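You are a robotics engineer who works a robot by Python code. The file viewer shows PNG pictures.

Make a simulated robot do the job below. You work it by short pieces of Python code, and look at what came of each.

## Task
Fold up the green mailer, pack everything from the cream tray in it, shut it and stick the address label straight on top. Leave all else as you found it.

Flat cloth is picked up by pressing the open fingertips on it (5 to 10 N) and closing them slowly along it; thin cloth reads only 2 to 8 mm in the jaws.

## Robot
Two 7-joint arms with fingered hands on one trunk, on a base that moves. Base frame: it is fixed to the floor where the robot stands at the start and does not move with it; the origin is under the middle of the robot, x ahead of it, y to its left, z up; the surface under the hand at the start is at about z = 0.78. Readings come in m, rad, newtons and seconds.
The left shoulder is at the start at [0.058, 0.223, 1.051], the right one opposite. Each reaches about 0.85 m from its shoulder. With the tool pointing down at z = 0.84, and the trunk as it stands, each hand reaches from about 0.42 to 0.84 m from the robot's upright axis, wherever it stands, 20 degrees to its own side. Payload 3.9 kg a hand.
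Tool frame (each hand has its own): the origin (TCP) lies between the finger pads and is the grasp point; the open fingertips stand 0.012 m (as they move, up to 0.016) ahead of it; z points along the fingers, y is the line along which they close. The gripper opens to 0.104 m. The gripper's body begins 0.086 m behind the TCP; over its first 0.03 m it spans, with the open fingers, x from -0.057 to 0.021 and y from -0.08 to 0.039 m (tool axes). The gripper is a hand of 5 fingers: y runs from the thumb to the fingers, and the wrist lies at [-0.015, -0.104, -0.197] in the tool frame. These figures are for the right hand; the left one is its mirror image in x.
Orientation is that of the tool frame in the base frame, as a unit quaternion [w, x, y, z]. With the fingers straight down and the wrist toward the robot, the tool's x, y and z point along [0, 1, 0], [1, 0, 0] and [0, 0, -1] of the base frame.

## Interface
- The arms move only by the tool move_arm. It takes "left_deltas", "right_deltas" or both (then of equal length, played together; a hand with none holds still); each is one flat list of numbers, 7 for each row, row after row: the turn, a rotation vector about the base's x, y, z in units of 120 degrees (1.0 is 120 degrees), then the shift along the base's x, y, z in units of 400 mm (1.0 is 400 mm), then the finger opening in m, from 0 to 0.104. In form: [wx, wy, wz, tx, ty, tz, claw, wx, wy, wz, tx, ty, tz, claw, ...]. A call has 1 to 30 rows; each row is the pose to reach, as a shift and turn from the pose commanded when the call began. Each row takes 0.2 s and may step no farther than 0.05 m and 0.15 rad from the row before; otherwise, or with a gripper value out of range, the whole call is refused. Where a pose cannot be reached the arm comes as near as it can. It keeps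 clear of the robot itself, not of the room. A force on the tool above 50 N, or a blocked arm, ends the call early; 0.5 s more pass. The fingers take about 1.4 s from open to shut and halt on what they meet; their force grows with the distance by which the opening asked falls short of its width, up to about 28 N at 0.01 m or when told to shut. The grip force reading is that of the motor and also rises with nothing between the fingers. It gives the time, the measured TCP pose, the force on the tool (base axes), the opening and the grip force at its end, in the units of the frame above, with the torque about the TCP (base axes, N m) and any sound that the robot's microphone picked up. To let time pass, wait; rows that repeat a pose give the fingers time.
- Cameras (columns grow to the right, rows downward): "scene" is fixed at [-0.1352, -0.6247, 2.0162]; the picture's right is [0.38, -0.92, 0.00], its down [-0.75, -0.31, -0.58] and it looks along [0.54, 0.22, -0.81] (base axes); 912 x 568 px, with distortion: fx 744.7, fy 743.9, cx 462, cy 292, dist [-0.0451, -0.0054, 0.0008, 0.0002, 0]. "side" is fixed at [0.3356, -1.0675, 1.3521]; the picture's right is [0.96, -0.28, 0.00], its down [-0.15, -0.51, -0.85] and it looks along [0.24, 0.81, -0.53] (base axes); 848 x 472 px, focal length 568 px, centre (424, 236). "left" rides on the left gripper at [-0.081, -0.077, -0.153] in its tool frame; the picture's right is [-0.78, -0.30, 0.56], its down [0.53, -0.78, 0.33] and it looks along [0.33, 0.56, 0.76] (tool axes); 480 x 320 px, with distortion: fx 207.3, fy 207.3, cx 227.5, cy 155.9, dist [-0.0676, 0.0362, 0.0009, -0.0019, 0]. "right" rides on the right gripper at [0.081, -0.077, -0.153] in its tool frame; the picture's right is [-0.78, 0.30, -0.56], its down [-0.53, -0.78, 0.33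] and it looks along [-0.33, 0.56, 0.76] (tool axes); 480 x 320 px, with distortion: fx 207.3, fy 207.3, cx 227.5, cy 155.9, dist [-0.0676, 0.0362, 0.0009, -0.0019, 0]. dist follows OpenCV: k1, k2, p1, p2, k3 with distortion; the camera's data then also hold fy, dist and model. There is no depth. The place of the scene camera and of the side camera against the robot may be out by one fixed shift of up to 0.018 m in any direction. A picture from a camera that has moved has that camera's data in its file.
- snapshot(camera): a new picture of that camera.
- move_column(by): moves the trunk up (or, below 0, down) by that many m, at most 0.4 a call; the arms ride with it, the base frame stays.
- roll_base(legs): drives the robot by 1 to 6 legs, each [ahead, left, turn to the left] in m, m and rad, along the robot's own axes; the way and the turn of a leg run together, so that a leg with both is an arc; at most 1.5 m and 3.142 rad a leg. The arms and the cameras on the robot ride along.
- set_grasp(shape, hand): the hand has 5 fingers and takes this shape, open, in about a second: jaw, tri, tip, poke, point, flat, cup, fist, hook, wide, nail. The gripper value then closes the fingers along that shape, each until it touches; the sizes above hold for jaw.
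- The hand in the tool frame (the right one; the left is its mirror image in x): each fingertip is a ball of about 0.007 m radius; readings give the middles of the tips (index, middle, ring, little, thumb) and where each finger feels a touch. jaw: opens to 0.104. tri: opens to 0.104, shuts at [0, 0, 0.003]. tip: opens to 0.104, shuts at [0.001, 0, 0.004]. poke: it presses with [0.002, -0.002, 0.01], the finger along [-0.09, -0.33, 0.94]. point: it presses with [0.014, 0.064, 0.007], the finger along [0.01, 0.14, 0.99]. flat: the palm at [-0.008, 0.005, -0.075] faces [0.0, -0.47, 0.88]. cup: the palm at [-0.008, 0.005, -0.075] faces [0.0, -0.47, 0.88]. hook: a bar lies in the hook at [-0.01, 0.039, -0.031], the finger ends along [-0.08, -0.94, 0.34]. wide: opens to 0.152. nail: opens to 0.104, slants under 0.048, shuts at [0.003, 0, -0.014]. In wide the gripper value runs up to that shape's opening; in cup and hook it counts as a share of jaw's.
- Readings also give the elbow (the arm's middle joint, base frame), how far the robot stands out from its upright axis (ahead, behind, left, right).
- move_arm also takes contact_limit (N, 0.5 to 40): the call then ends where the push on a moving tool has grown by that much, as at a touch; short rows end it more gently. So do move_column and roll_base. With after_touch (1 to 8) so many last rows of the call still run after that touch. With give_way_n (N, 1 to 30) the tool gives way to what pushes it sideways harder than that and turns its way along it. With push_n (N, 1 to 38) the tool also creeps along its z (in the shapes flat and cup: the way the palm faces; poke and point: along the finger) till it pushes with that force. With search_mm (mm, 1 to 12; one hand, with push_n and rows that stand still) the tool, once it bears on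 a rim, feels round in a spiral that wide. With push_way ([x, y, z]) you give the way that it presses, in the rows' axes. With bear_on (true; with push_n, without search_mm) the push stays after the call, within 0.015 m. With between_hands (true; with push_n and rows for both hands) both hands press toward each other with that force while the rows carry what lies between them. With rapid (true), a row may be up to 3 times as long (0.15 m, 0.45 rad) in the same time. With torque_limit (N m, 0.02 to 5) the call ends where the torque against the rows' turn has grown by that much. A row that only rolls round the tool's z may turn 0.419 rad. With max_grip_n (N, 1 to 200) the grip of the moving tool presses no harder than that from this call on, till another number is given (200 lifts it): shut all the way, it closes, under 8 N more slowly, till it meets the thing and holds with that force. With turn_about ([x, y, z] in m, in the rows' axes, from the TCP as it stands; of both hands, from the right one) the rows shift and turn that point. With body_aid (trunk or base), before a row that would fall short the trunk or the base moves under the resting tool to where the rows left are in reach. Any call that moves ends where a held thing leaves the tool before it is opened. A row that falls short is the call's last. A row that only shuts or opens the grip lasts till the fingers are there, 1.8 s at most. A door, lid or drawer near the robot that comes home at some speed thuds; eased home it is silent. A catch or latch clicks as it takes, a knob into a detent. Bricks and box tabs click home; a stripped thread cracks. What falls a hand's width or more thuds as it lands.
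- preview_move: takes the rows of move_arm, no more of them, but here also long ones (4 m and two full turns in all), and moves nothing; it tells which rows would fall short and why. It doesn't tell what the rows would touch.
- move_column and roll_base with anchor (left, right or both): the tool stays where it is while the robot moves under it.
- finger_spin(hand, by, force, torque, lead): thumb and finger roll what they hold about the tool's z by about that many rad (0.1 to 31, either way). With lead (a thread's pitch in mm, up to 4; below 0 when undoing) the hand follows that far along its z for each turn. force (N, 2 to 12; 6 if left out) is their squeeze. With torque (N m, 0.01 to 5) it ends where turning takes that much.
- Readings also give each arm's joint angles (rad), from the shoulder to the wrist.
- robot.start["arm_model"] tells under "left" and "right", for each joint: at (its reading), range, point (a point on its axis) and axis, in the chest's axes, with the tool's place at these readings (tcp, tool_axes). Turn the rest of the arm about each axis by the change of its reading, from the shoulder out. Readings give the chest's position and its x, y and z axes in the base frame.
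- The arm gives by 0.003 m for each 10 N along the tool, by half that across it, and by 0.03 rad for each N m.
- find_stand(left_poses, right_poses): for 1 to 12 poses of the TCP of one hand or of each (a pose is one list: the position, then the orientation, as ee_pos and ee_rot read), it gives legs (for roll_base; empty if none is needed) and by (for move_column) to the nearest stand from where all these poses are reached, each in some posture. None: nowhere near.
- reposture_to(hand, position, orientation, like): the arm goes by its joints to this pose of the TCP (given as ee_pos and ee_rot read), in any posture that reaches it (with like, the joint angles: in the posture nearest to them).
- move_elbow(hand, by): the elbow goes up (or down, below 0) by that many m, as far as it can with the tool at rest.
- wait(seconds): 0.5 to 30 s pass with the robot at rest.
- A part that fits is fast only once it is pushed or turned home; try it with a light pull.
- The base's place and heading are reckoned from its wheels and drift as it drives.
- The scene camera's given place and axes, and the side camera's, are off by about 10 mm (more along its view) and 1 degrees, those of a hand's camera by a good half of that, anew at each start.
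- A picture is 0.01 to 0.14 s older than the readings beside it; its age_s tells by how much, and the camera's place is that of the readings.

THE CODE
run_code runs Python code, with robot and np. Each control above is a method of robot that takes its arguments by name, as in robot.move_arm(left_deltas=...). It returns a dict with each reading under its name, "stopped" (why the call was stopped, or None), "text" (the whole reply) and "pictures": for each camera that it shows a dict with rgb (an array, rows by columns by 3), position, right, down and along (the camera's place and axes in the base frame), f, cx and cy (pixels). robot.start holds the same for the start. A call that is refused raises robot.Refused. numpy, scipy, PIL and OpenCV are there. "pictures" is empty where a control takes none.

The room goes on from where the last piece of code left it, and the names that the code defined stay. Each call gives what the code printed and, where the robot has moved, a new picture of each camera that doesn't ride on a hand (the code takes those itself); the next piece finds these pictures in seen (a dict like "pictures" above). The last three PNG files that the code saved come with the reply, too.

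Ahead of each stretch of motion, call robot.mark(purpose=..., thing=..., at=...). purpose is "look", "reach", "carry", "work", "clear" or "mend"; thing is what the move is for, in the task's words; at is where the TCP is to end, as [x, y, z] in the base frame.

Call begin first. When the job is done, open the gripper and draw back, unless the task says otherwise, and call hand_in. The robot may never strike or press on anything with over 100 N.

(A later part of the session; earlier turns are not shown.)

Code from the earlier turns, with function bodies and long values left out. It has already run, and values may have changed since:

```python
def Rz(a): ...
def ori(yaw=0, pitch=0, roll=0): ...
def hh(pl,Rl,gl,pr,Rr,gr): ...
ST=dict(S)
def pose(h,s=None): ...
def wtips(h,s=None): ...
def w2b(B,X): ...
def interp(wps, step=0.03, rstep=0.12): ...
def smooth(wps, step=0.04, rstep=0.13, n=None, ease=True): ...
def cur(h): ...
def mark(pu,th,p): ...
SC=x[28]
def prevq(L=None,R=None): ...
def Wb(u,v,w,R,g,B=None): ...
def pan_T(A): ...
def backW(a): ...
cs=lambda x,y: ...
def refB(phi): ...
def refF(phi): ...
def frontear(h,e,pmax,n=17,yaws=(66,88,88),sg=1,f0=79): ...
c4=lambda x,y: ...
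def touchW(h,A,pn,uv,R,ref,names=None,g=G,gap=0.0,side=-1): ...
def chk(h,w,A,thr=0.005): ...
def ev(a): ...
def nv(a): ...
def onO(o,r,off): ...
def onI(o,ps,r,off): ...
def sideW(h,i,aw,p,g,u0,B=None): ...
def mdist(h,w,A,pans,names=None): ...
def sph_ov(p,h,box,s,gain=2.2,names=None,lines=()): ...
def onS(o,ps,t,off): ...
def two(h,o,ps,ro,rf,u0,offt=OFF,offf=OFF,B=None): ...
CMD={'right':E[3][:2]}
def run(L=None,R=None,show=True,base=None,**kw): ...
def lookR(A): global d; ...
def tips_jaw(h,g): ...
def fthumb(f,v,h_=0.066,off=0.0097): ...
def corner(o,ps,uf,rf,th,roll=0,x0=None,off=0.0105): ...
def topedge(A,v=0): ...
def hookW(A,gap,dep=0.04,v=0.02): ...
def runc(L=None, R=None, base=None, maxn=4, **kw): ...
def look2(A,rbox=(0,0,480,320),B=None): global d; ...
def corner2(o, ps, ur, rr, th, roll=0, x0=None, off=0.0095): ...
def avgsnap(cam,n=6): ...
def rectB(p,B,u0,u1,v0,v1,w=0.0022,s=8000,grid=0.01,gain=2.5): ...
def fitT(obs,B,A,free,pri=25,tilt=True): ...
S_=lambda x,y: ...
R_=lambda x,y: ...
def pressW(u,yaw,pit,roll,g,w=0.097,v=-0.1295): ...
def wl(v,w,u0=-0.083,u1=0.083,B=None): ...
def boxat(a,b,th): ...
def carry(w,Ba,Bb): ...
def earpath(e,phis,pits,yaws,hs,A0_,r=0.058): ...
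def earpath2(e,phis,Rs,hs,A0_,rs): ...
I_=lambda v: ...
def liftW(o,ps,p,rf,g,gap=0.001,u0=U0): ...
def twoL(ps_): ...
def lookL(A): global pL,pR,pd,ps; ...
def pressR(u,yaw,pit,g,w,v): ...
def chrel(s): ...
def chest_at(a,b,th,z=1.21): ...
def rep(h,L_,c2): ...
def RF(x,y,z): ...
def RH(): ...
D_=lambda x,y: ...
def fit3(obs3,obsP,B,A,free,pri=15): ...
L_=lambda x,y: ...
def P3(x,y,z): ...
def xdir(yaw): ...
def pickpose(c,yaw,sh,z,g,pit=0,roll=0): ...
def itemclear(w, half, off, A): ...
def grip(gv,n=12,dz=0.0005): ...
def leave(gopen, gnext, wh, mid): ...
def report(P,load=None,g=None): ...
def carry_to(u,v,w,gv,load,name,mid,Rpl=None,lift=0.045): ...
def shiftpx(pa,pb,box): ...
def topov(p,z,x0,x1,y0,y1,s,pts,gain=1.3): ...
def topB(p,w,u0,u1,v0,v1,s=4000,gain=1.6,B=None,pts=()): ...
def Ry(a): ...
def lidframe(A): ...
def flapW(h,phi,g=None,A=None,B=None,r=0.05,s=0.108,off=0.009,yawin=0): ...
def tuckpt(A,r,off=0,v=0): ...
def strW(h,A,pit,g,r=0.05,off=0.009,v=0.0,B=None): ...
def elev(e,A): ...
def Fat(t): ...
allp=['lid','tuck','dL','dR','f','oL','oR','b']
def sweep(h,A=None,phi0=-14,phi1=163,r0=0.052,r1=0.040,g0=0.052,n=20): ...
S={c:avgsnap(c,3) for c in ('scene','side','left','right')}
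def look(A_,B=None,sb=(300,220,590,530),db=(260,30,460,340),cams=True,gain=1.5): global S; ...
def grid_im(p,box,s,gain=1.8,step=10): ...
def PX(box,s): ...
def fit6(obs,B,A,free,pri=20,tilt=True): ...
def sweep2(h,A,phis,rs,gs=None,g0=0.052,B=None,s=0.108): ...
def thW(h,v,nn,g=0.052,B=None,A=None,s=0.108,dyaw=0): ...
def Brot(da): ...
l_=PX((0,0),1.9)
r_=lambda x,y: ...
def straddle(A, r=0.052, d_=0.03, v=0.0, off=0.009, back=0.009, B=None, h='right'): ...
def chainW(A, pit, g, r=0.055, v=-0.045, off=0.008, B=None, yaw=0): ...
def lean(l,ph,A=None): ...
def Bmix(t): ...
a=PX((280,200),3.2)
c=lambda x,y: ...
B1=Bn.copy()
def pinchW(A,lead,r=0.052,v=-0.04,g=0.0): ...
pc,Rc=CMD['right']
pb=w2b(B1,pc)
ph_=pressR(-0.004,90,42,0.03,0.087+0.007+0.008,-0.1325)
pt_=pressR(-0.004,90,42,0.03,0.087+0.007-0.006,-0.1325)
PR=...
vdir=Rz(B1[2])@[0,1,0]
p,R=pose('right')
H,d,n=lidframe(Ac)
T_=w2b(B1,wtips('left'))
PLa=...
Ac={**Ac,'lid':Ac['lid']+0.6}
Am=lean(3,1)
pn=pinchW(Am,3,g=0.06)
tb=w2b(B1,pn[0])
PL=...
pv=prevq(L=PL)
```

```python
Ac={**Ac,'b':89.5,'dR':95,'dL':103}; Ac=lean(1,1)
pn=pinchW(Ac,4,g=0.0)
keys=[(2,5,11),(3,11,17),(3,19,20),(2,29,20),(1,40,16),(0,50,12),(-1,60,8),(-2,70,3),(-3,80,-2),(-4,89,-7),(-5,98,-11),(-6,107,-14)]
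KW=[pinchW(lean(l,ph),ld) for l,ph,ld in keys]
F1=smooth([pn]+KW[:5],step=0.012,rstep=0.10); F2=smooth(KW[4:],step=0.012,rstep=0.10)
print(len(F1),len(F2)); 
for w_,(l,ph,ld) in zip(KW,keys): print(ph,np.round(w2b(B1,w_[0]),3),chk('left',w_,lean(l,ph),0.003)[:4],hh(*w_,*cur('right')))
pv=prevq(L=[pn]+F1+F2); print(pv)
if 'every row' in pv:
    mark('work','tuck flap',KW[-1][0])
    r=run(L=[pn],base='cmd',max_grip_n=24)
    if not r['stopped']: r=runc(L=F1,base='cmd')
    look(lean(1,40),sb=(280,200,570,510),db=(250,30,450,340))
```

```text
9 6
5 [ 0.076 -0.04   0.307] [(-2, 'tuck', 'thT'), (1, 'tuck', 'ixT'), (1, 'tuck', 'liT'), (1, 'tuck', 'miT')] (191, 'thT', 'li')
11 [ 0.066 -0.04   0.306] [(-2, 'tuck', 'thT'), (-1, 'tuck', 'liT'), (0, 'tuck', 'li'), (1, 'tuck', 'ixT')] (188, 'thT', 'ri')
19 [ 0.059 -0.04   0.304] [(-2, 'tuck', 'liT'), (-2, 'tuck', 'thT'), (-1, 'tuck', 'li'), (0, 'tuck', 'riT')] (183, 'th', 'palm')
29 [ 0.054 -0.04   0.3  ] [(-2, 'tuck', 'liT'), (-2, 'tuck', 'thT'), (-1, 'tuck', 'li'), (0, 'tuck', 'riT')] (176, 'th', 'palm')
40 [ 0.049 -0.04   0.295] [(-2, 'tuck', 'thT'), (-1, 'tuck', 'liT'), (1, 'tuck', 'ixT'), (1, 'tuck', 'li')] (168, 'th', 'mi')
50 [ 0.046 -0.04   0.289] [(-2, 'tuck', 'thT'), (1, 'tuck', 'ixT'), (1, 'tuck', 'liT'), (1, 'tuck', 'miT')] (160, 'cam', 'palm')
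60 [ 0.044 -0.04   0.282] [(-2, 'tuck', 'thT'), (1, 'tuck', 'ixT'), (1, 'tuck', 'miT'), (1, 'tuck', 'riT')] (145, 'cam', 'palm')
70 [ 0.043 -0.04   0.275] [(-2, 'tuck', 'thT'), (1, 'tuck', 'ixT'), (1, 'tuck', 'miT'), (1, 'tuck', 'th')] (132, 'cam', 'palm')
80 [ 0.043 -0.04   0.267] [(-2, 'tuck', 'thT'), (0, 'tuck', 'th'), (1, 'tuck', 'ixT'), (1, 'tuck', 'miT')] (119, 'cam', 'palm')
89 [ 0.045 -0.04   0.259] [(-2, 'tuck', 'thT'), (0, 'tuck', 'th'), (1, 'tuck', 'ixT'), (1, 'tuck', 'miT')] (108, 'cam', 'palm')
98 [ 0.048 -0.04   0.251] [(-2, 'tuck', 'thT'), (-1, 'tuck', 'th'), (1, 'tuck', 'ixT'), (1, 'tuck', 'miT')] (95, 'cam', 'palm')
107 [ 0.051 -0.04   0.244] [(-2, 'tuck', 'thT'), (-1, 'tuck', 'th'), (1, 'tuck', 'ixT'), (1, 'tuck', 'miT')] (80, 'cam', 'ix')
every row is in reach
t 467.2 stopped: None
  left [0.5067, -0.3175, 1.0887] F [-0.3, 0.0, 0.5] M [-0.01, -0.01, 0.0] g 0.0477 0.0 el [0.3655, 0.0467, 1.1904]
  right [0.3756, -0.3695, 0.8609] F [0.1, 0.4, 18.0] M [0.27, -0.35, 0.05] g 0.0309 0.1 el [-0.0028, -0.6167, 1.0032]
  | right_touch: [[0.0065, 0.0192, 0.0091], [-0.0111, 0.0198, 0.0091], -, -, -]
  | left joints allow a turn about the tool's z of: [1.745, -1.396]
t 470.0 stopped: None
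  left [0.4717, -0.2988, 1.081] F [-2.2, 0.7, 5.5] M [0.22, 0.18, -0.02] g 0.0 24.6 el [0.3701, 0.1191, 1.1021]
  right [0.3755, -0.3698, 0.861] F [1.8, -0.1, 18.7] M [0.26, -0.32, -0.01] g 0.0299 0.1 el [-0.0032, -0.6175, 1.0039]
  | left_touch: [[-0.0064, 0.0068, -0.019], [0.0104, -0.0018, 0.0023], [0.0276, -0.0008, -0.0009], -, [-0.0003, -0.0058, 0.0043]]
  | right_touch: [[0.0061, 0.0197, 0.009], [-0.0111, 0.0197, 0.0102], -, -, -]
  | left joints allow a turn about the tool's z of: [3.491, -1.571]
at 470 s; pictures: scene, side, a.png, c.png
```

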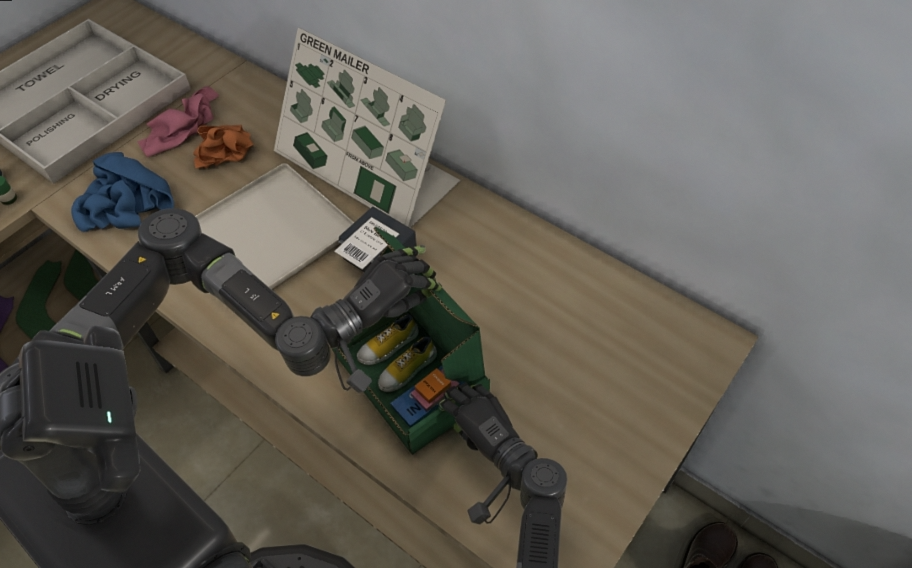

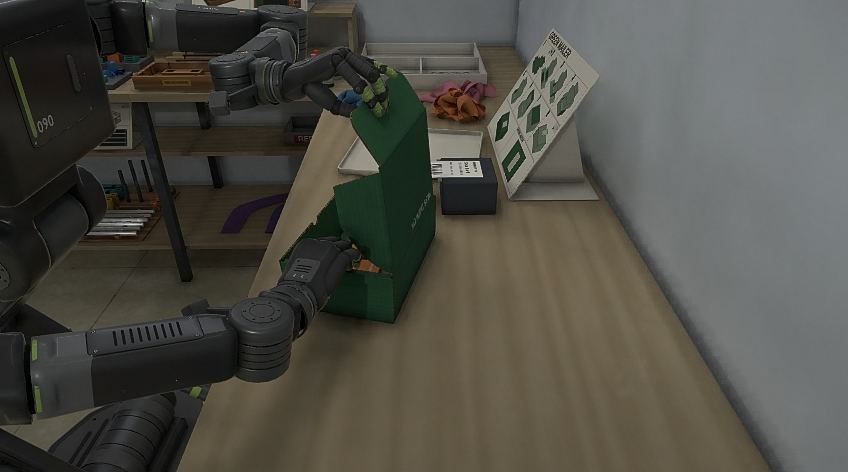

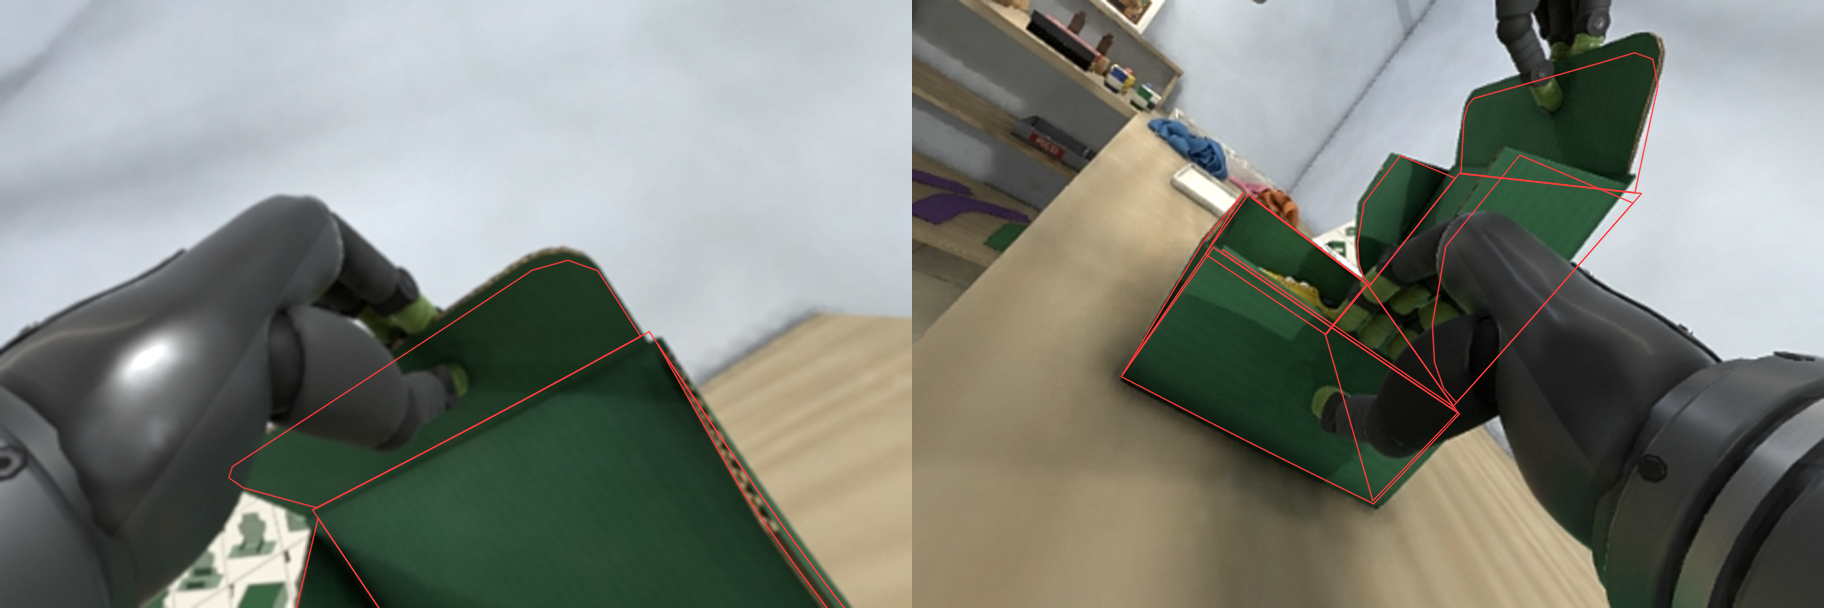

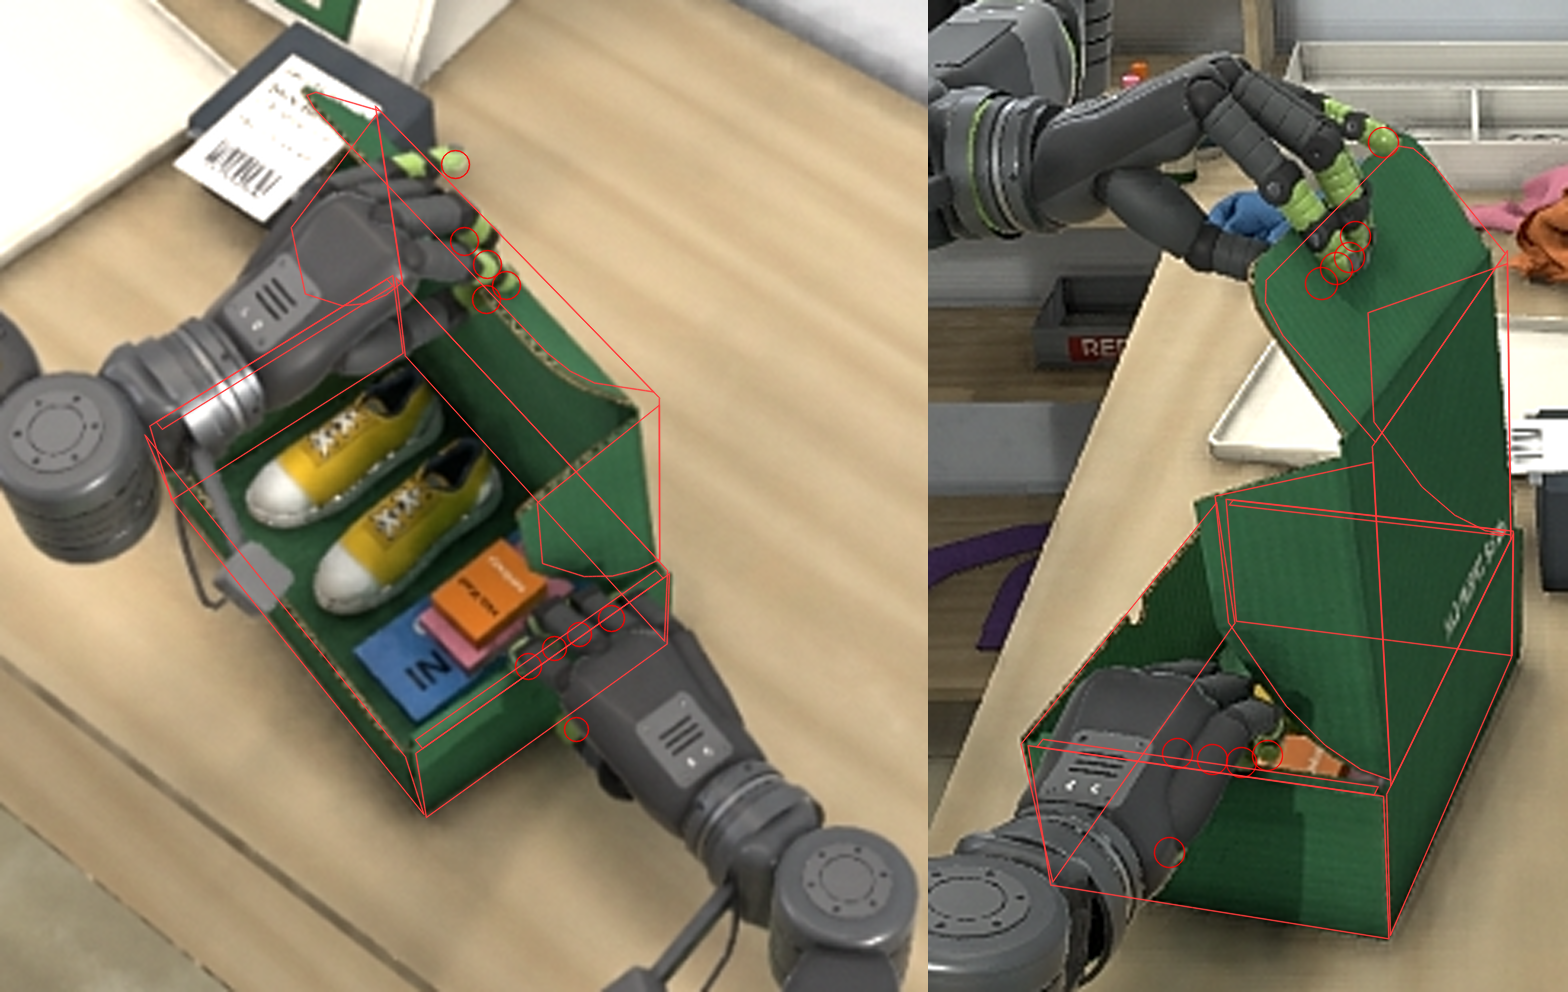

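```python
sc,sd,lf,rt=S['scene'],S['side'],S['left'],S['right']
base_=[(sc,(-.170,.1305),a(146,428)),(sc,(-.088,-.133,0),a(425,816)),(sc,(-.170,-.1305),a(403,755)),(sc,(.088,-.133,0),a(670,643)),(sd,(.088,-.133,0),c(1391,938)),(sd,(-.088,-.133,0),c(1050,885)),(sd,(.088,.133,0),c(1519,654)),(sd,(.088,.132,.086),c(1521,530))]
obs=base_[1:]+[(sc,(.308,-.198),a(518,510)),(sc,(.341,-.1234),a(638,406)),(sc,(.416,.105),a(304,90)),(sd,(.341,-.1234),c(1342,436)),(sd,(.308,-.198),c(1195,500)),(sd,(.416,-.108),c(1251,272)),(sd,(.416,.105),c(1400,132)),
 (lf,(.341,-.1234),l_(660,340)),(lf,(.416,-.106),l_(572,248)),(rt,(.341,-.1234),r_(1635,176)),(rt,(.416,-.106),r_(1655,34)),(rt,(.416,.106),r_(1472,90)),(rt,(.308,.198),r_(1392,153))]
Bn,An=fit6(obs,B1,lean(4,30),['lid','tuck','dR','dL','b'],tilt=False)
T=pan_T(An)['tuck']; o=(T@[.341,0,.001,1])[:3]*SC; X=w2b(Bn,wtips('left'))-o; print(np.round(np.c_[X@T[:3,0],X[:,1],X@T[:3,2]],4)); print(ST['left_fingertips'])
print('lean',An['b']+An['lid']-90)
```

```text
B [  0.4555  -0.2405 -29.6138   0.7819] T [0.193 0.493] -15.2 tilt [ 0. -0.] dz 0.0 {'lid': 2.1, 'tuck': 27.4, 'dR': 97.5, 'dL': 105.1, 'b': 92.3} res [0.6 0.6 0.3 1.3 0.2 0.8 0.6 1.3 1.7 1.3 2.5 0.4 1.  0.3 1.3 8.9 1.8 1.7
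 1.3 0.1]
[[ 0.0521 -0.0483 -0.0041]
 [ 0.0514 -0.0314 -0.0043]
 [ 0.0557 -0.0151 -0.0045]
 [ 0.0833  0.001  -0.032 ]
 [ 0.0488 -0.0427  0.0085]]
[[-0.0057, 0.0016, 0.0038], [0.0112, 0.0014, 0.0045], [0.0275, 0.0034, 0.0007], [0.0437, 0.04, -0.0124], [-0.0001, -0.0113, 0.0014]]
lean 4.318577853776986
at 470 s; pictures: none, as the robot has not moved
```

```python
B1=Bn.copy(); Ac={**An,'b':91.5}
def pinchW(A,lead,r=0.0505,v=-0.042,g=0.0):
    T=pan_T(A)['tuck']; tl=np.degrees(np.arctan2(-T[0,0],T[2,0])); R=ori(0,tl+lead,0)
    return Wb(*(tuckpt(A,r,0,v)-R@[0,-0.0045,0.003]),R,g)
keys=[(1,52,10),(-1,64,5),(-2,76,0),(-4,88,-6),(-5,98,-11),(-6,108,-15)]
KW=[pinchW(lean(l,ph),ld) for l,ph,ld in keys]
F2=smooth([(CMD['left'][0],CMD['left'][1],0.0)]+KW,step=0.009,rstep=0.08); print(len(F2))
pv=prevq(L=F2); print(pv)
if 'every row' in pv:
    r=runc(L=F2+[F2[-1]]*2,base='cmd')
    print([l for l in r['text'].split('\n') if 'mean' in l or 'left_fingertips' in l])
    look(lean(-6,108),sb=(280,200,570,510),db=(250,30,450,340))
```

```text
7
every row is in reach
t 471.9 stopped: None
  left [0.4754, -0.2997, 1.0315] F [0.1, 3.0, 5.8] M [0.07, -0.14, -0.01] g 0.0 24.0 el [0.3539, 0.0967, 1.0261]
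  right [0.3751, -0.3695, 0.8613] F [0.7, 0.2, 18.9] M [0.25, -0.37, 0.02] g 0.0296 0.1 el [-0.0032, -0.6175, 1.0039]
  | left_touch: [[-0.0074, -0.0024, 0.0032], [0.0107, -0.0018, 0.004], [0.0277, -0.0028, 0.002], -, [-0.0008, -0.0057, 0.0024]]
  | right_touch: [[0.0063, 0.0187, 0.0093], [-0.0123, 0.0186, 0.0104], -, -, -]
  | left joints allow a turn about the tool's z of: [3.316, -2.269]
['left_mean force: [0.12, 2.32, 6.21]', 'left_fingertips: [[-0.0076, 0.0022, 0.0033], [0.0112, 0.0014, 0.0045], [0.028, 0.0019, 0.0001], [0.0432, 0.0413, -0.0125], [-0.0008, -0.0097, 0.0022]]', 'right_mean force: [0.67, -0.54, 18.6]']
at 472 s; pictures: scene, side, a.png, c.png
```

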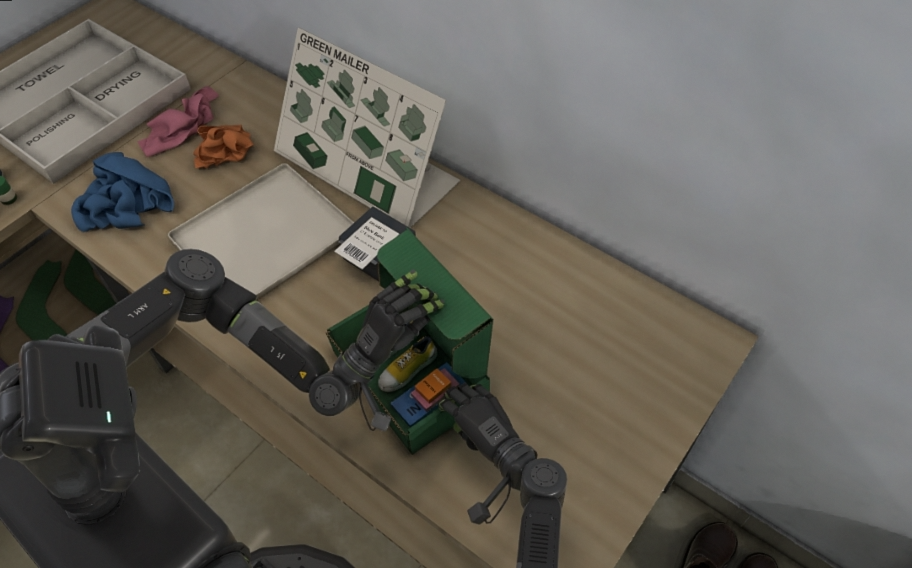

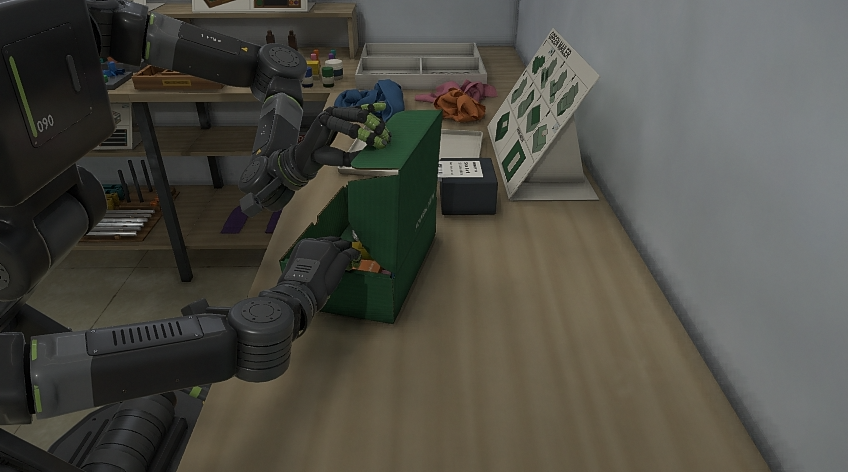

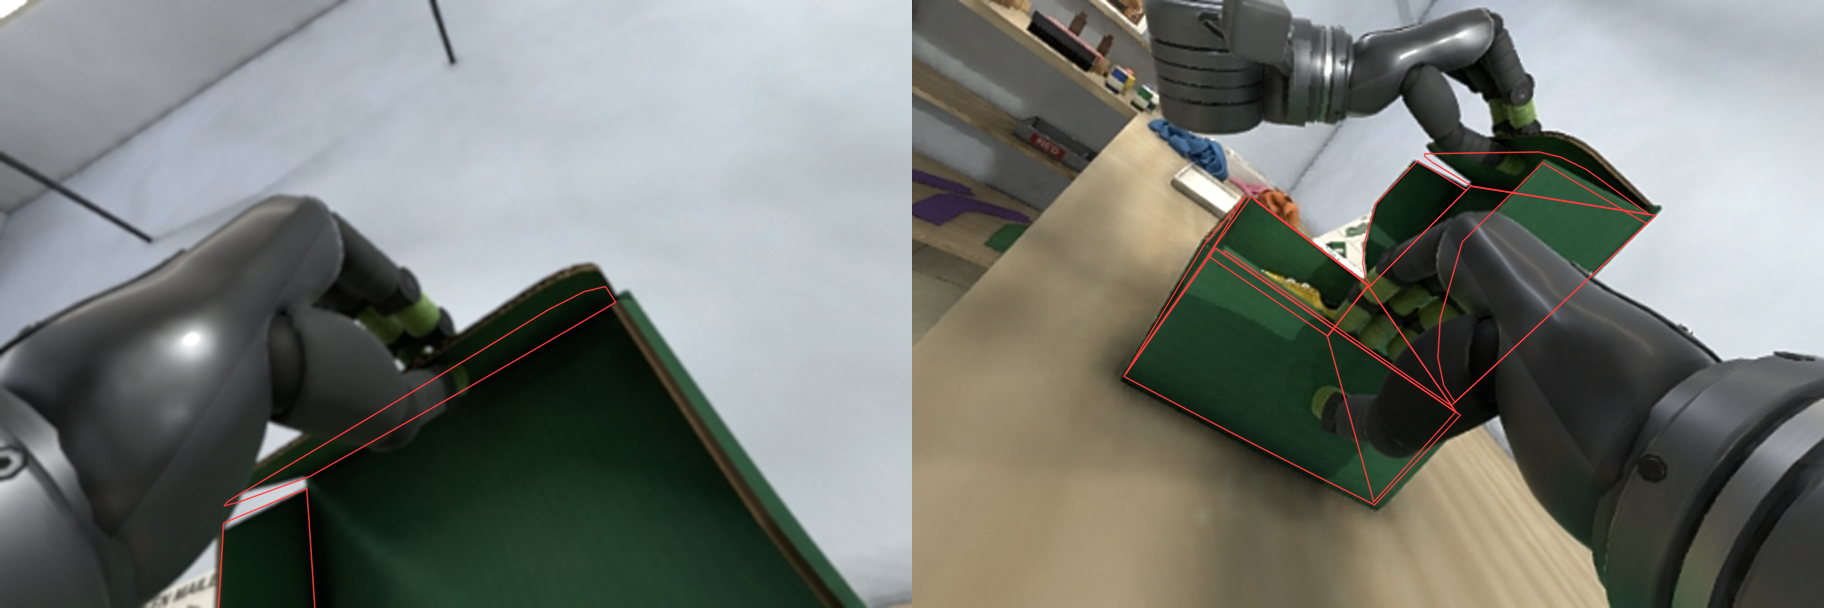

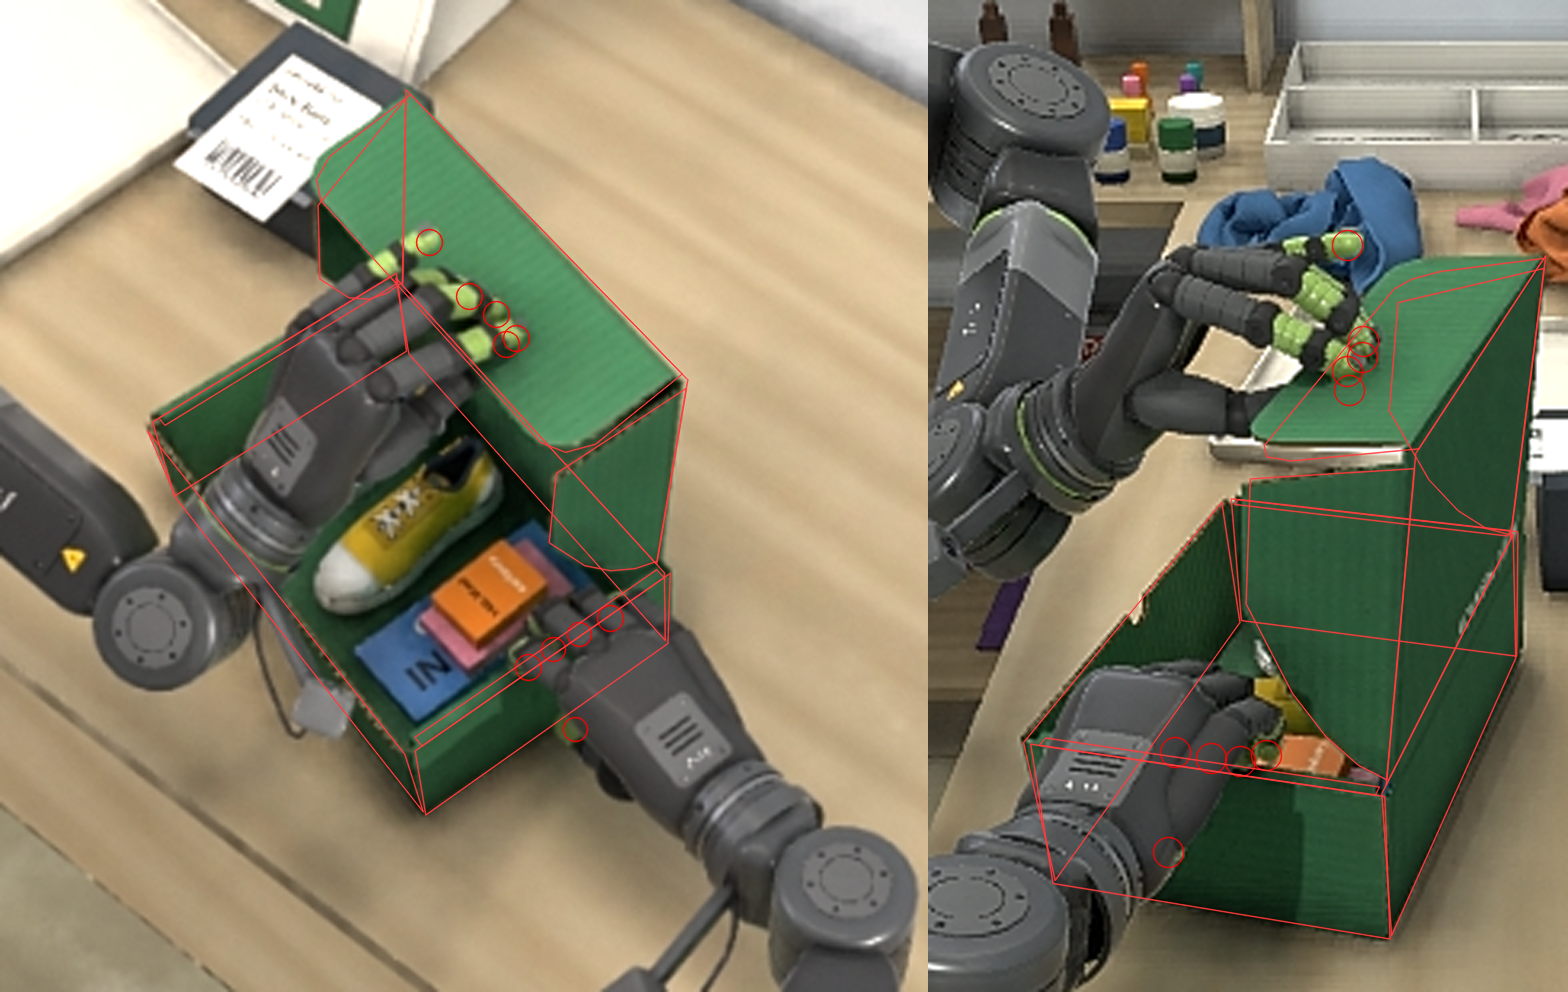

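```python
V0=-0.035
def pW(l,ph,pit,g,r=0.0505):
    return Wb(*(tuckpt(lean(l,ph),r,0,-0.042)),ori(0,pit,0),g)
t0=strW('left',lean(0,34),-5,0.07,r=0.060,off=0.022,v=V0); tb=w2b(B1,t0[0]); print(np.round(tb,3))
p,R=pose('left')
PA=smooth([(p,R,0.012),pW(-4,92,76,0.03),pW(-2,66,55,0.05),pW(0,42,34,0.06,r=0.062),Wb(0.060,-0.04,0.342,ori(0,16,0),0.066),Wb(0.085,-0.038,0.346,ori(0,3,0),0.07),t0],step=0.03)
print(len(PA))
for ph in (25,34,45): print([round(float(mdist('left',w_,lean(0,ph),['tuck','lid','dL','dR'])),3) for w_ in PA])
pv=prevq(L=PA); print(pv)
```

```text
[ 0.112 -0.035  0.313]
14
[0.015, 0.01, 0.005, -0.002, -0.008, -0.007, 0.002, 0.011, 0.029, 0.024, 0.019, 0.014, 0.004, 0.004]
[0.011, 0.005, -0.001, -0.008, -0.007, 0.004, 0.013, 0.023, 0.021, 0.016, 0.015, 0.018, 0.014, 0.014]
[0.004, -0.002, -0.009, -0.005, 0.008, 0.018, 0.025, 0.022, 0.008, 0.015, 0.021, 0.029, 0.029, 0.025]
every row is in reach
at 472 s; pictures: scene, side
```

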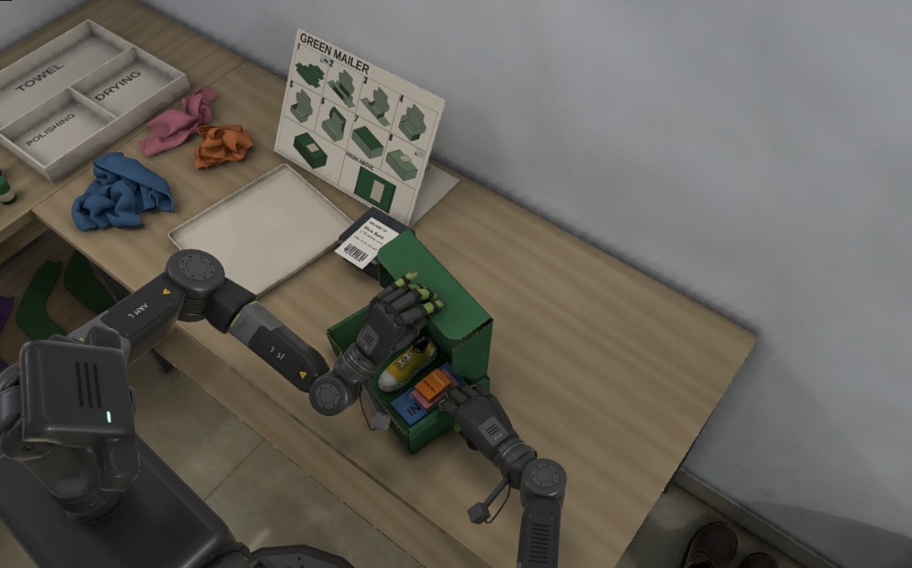

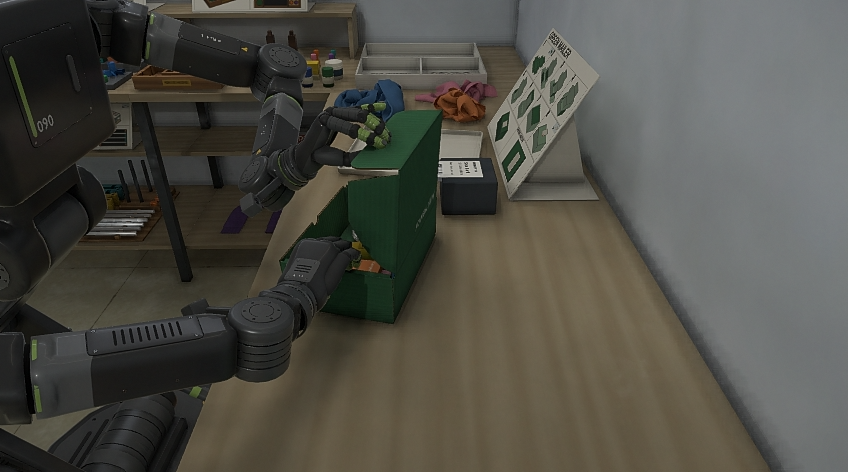

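```python
mark('reach','tuck flap',t0[0])
r=run(L=[(CMD['left'][0],CMD['left'][1],0.012)],base='cmd',max_grip_n=200)
if not r['stopped']: r=runc(L=PA,base='cmd')
print(ST['left_fingertips'])
look(lean(0,34),sb=(280,200,570,510),db=(250,30,450,340))
```

```text
t 474.4 stopped: None
  left [0.4735, -0.3003, 1.0338] F [-1.1, 1.3, 4.3] M [0.05, -0.02, -0.02] g 0.0173 0.2 el [0.3518, 0.0994, 1.0291]
  right [0.3751, -0.37, 0.861] F [0.5, -0.5, 18.4] M [0.26, -0.33, -0.01] g 0.0301 0.1 el [-0.0032, -0.6175, 1.0039]
  | left_touch: [[-0.0053, 0.0091, 0.0014], [0.0116, 0.0101, 0.0041], -, -, -]
  | right_touch: [[0.0061, 0.0193, 0.0091], [-0.0103, 0.0206, 0.0097], -, -, -]
  | left joints allow a turn about the tool's z of: [3.142, -2.269]
t 478.2 stopped: None
  left [0.5351, -0.3267, 1.0952] F [-0.7, 0.6, -0.3] M [-0.01, 0.0, 0.01] g 0.0695 0.1 el [0.355, -0.0054, 1.204]
  right [0.3753, -0.3698, 0.861] F [-1.1, -1.0, 18.1] M [0.29, -0.35, 0.01] g 0.0308 0.1 el [-0.0029, -0.6151, 1.0057]
  | right_touch: [[0.0061, 0.0187, 0.0087], [-0.0113, 0.0202, 0.0093], -, -, -]
  | left joints allow a turn about the tool's z of: [1.047, -0.873]
[[-0.0058, 0.0408, 0.0036], [0.0108, 0.0407, 0.004], [0.0282, 0.0421, 0.0005], [0.0432, 0.0439, -0.0132], [0.0, -0.0434, 0.0034]]
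at 478 s; pictures: scene, side, a.png, c.png
```

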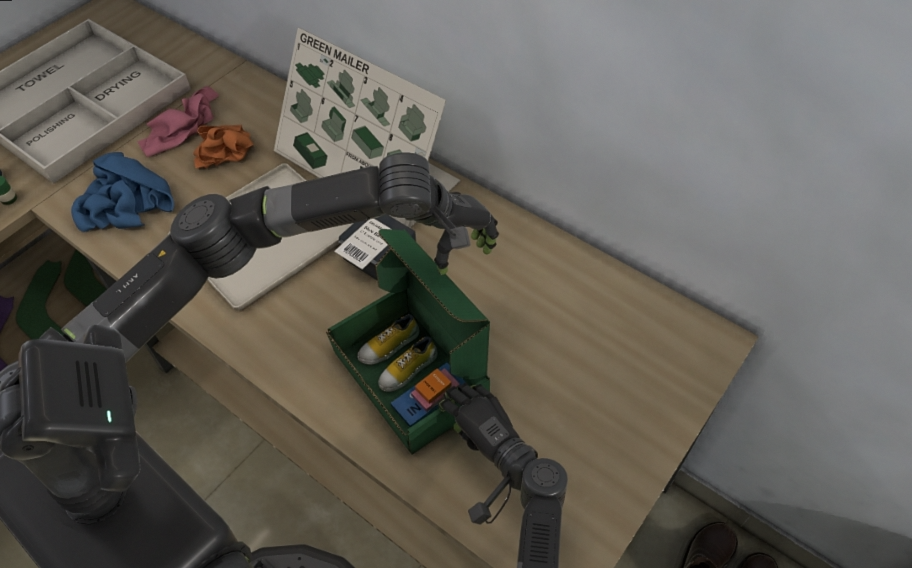

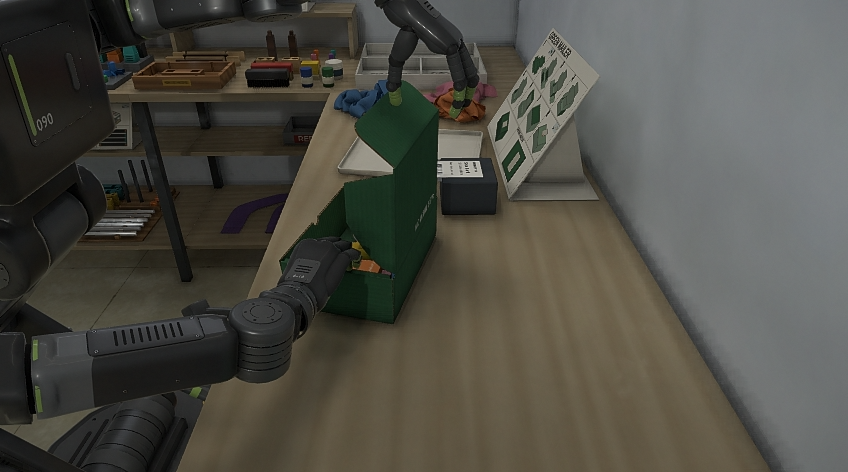

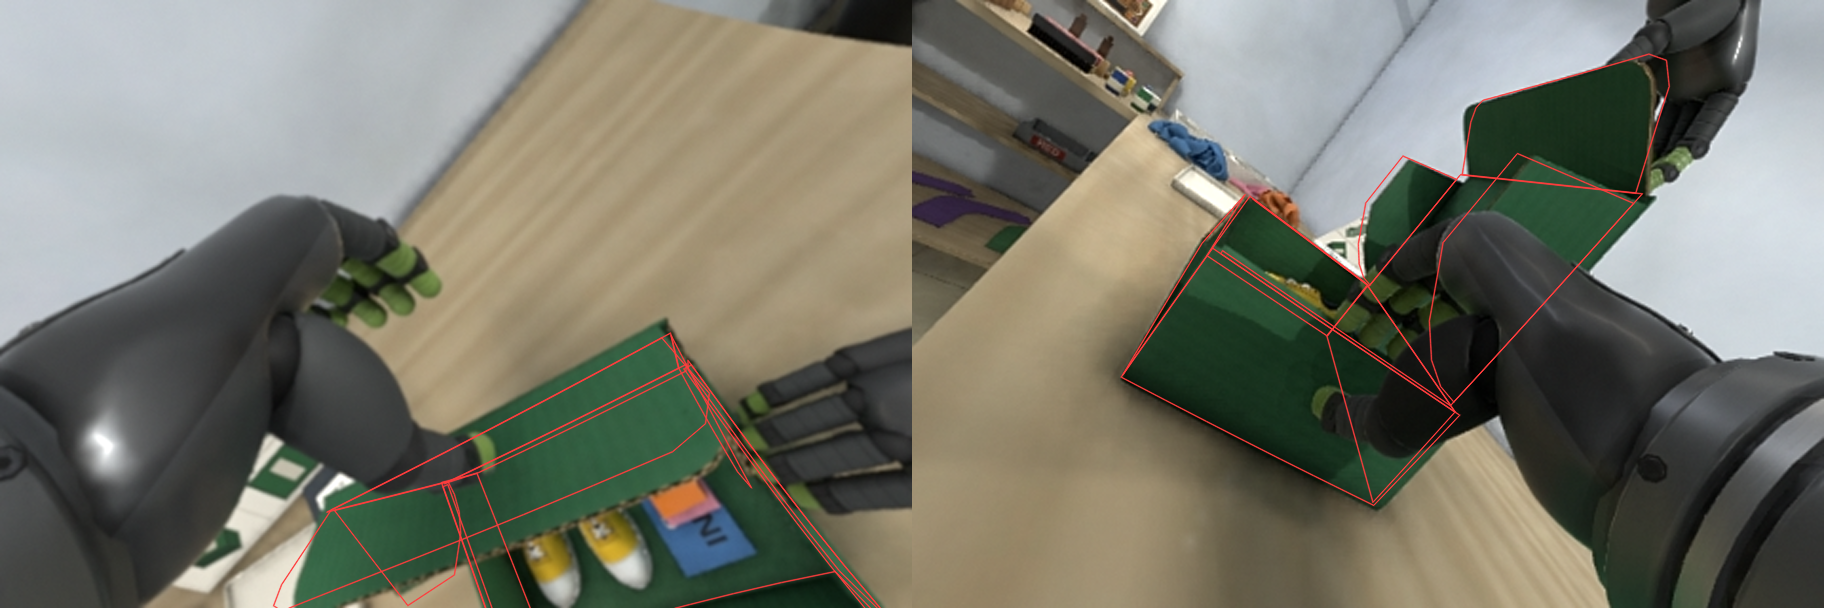

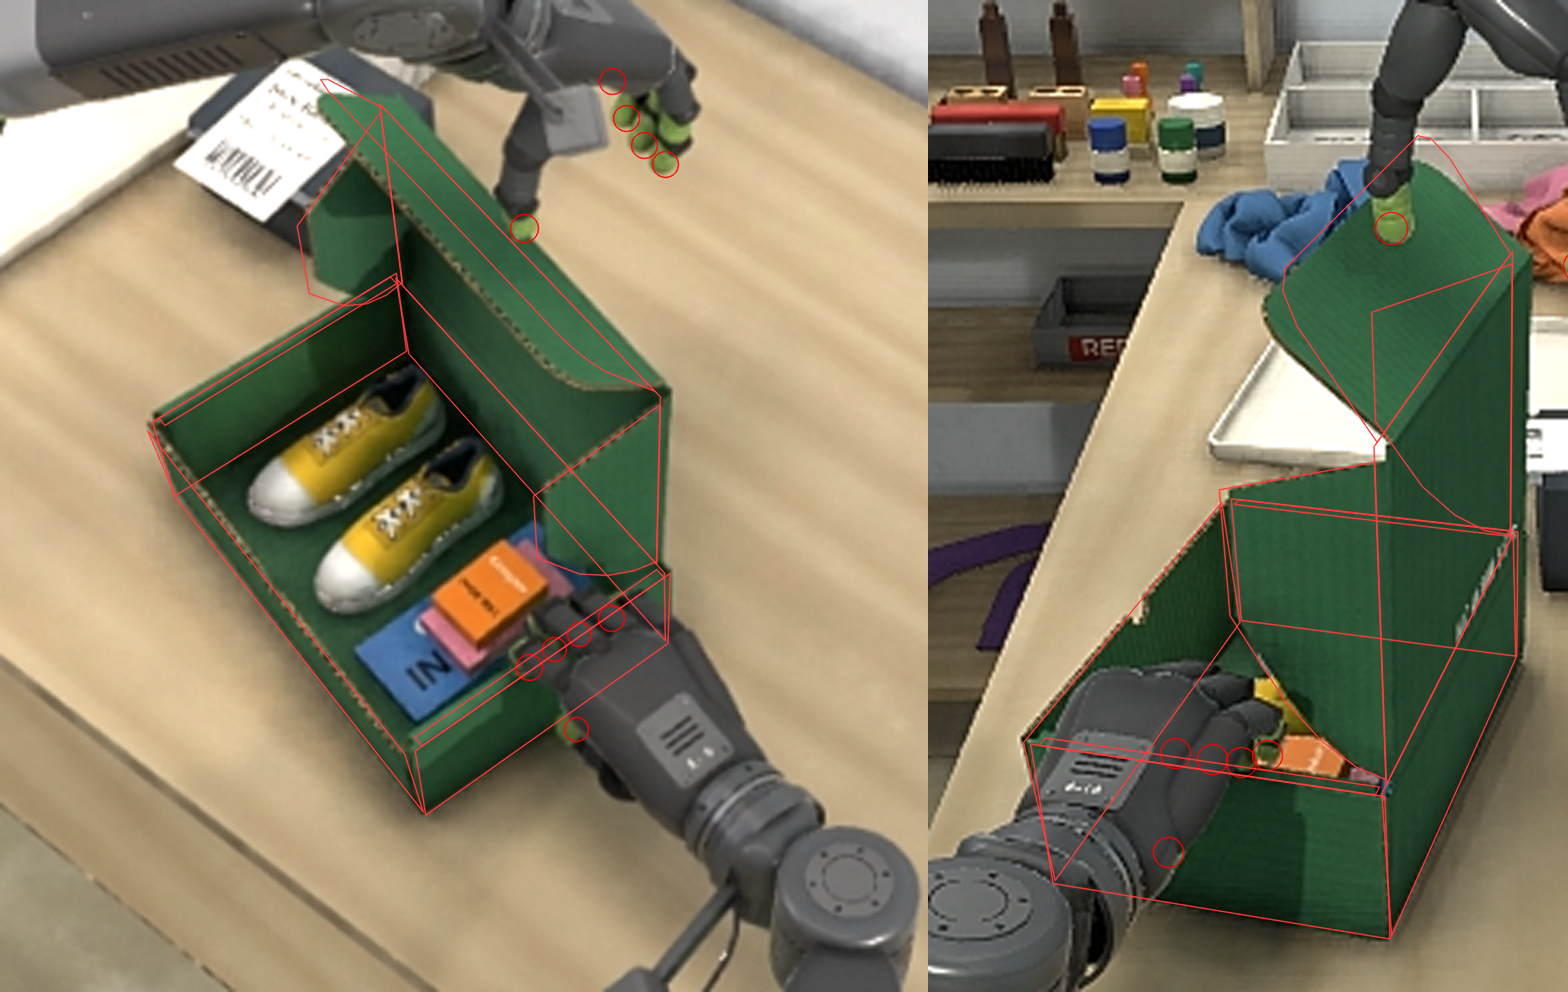

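```python
Ac={**Ac,'b':90.5}
wS,pitS=straddle(lean(7,103),r=0.054,v=V0,h='left'); print(pitS,wS[2])
keys=[(-2,48,-6,0.07,0.058),(2,62,-8,0.07,0.058),(5,75,-10,0.07,0.057),(6,88,-12,0.068,0.056),(6,98,-13,0.062,0.055)]
KW=[strW('left',lean(l,ph),pit,g_,r=r0_,v=V0) for l,ph,pit,g_,r0_ in keys]
PB=smooth([(CMD['left'][0],CMD['left'][1],0.07)]+KW+[wS],step=0.012,rstep=0.08); print(len(PB))
for w_,(l,ph,pit,g_,r0_) in zip(KW,keys): print(ph,np.round(w2b(B1,w_[0]),3),chk('left',w_,lean(l,ph),0.008)[:3])
ls=7+(55-7)*(lambda s:0.6*s+0.4*(0.5-0.5*np.cos(np.pi*s)))(np.arange(1,12)/11)
PC=[straddle(lean(l,103),r=0.054,v=V0,h='left')[0] for l in ls]; PC=[(w_[0],w_[1],wS[2]) for w_ in PC]
PD=[straddle(lean(l,ph),r=r0_,v=V0,h='left')[0] for l,ph,r0_ in ((60,103,0.054),(64,103,0.054),(67,102,0.052),(70,100,0.046))]
print([hh(*w_,*cur('right'))[0] for w_ in PC+PD])
print([round(float(mdist('right',cur('right'),lean(l,103),['lid','tuck','dR'])),4) for l in (20,35,50,60,70,75)])
pv=prevq(L=PB+PC+PD); print(pv)
if 'every row' in pv:
    mark('work','tuck flap and lid',PC[-1][0]); r=runc(L=PB,base='cmd')
    print(ST['left_touch'],ST['left_contact_force'])
    look(lean(7,103),sb=(280,200,570,510),db=(250,30,450,340))
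```

```text
-15.700427433076488 0.05398440543111796
9
48 [ 0.099 -0.035  0.297] [(1, 'tuck', 'thT'), (4, 'tuck', 'th')]
62 [ 0.075 -0.035  0.282] [(1, 'tuck', 'thT'), (5, 'tuck', 'th')]
75 [ 0.06  -0.035  0.265] [(1, 'tuck', 'thT'), (5, 'tuck', 'th')]
88 [ 0.054 -0.035  0.25 ] [(1, 'tuck', 'thT'), (5, 'tuck', 'th')]
98 [ 0.051 -0.035  0.24 ] [(1, 'tuck', 'thT'), (5, 'tuck', 'th')]
[131, 127, 123, 119, 115, 112, 108, 104, 101, 98, 96, 94, 93, 92, 91]
[0.0126, 0.0105, 0.0086, 0.007, 0.0053, 0.0044]
every row is in reach
t 480.6 stopped: None
  left [0.4758, -0.2926, 1.0175] F [-0.4, 0.0, 3.7] M [0.05, 0.14, 0.0] g 0.0517 0.2 el [0.3674, 0.0268, 1.1616]
  right [0.3737, -0.3685, 0.8612] F [-0.9, 0.2, 18.6] M [0.25, -0.34, 0.02] g 0.0311 0.0 el [-0.0029, -0.6151, 1.0057]
  | left_touch: [-, -, -, -, [-0.0002, -0.0306, 0.0077]]
  | right_touch: [[0.0066, 0.0197, 0.0087], [-0.0119, 0.0204, 0.0094], -, -, -]
  | left joints allow a turn about the tool's z of: [1.396, -1.222]
[None, None, None, None, [-0.0002, -0.0306, 0.0077]] [-0.4, 0.0, 3.7]
at 482 s; pictures: scene, side, a.png, c.png
```

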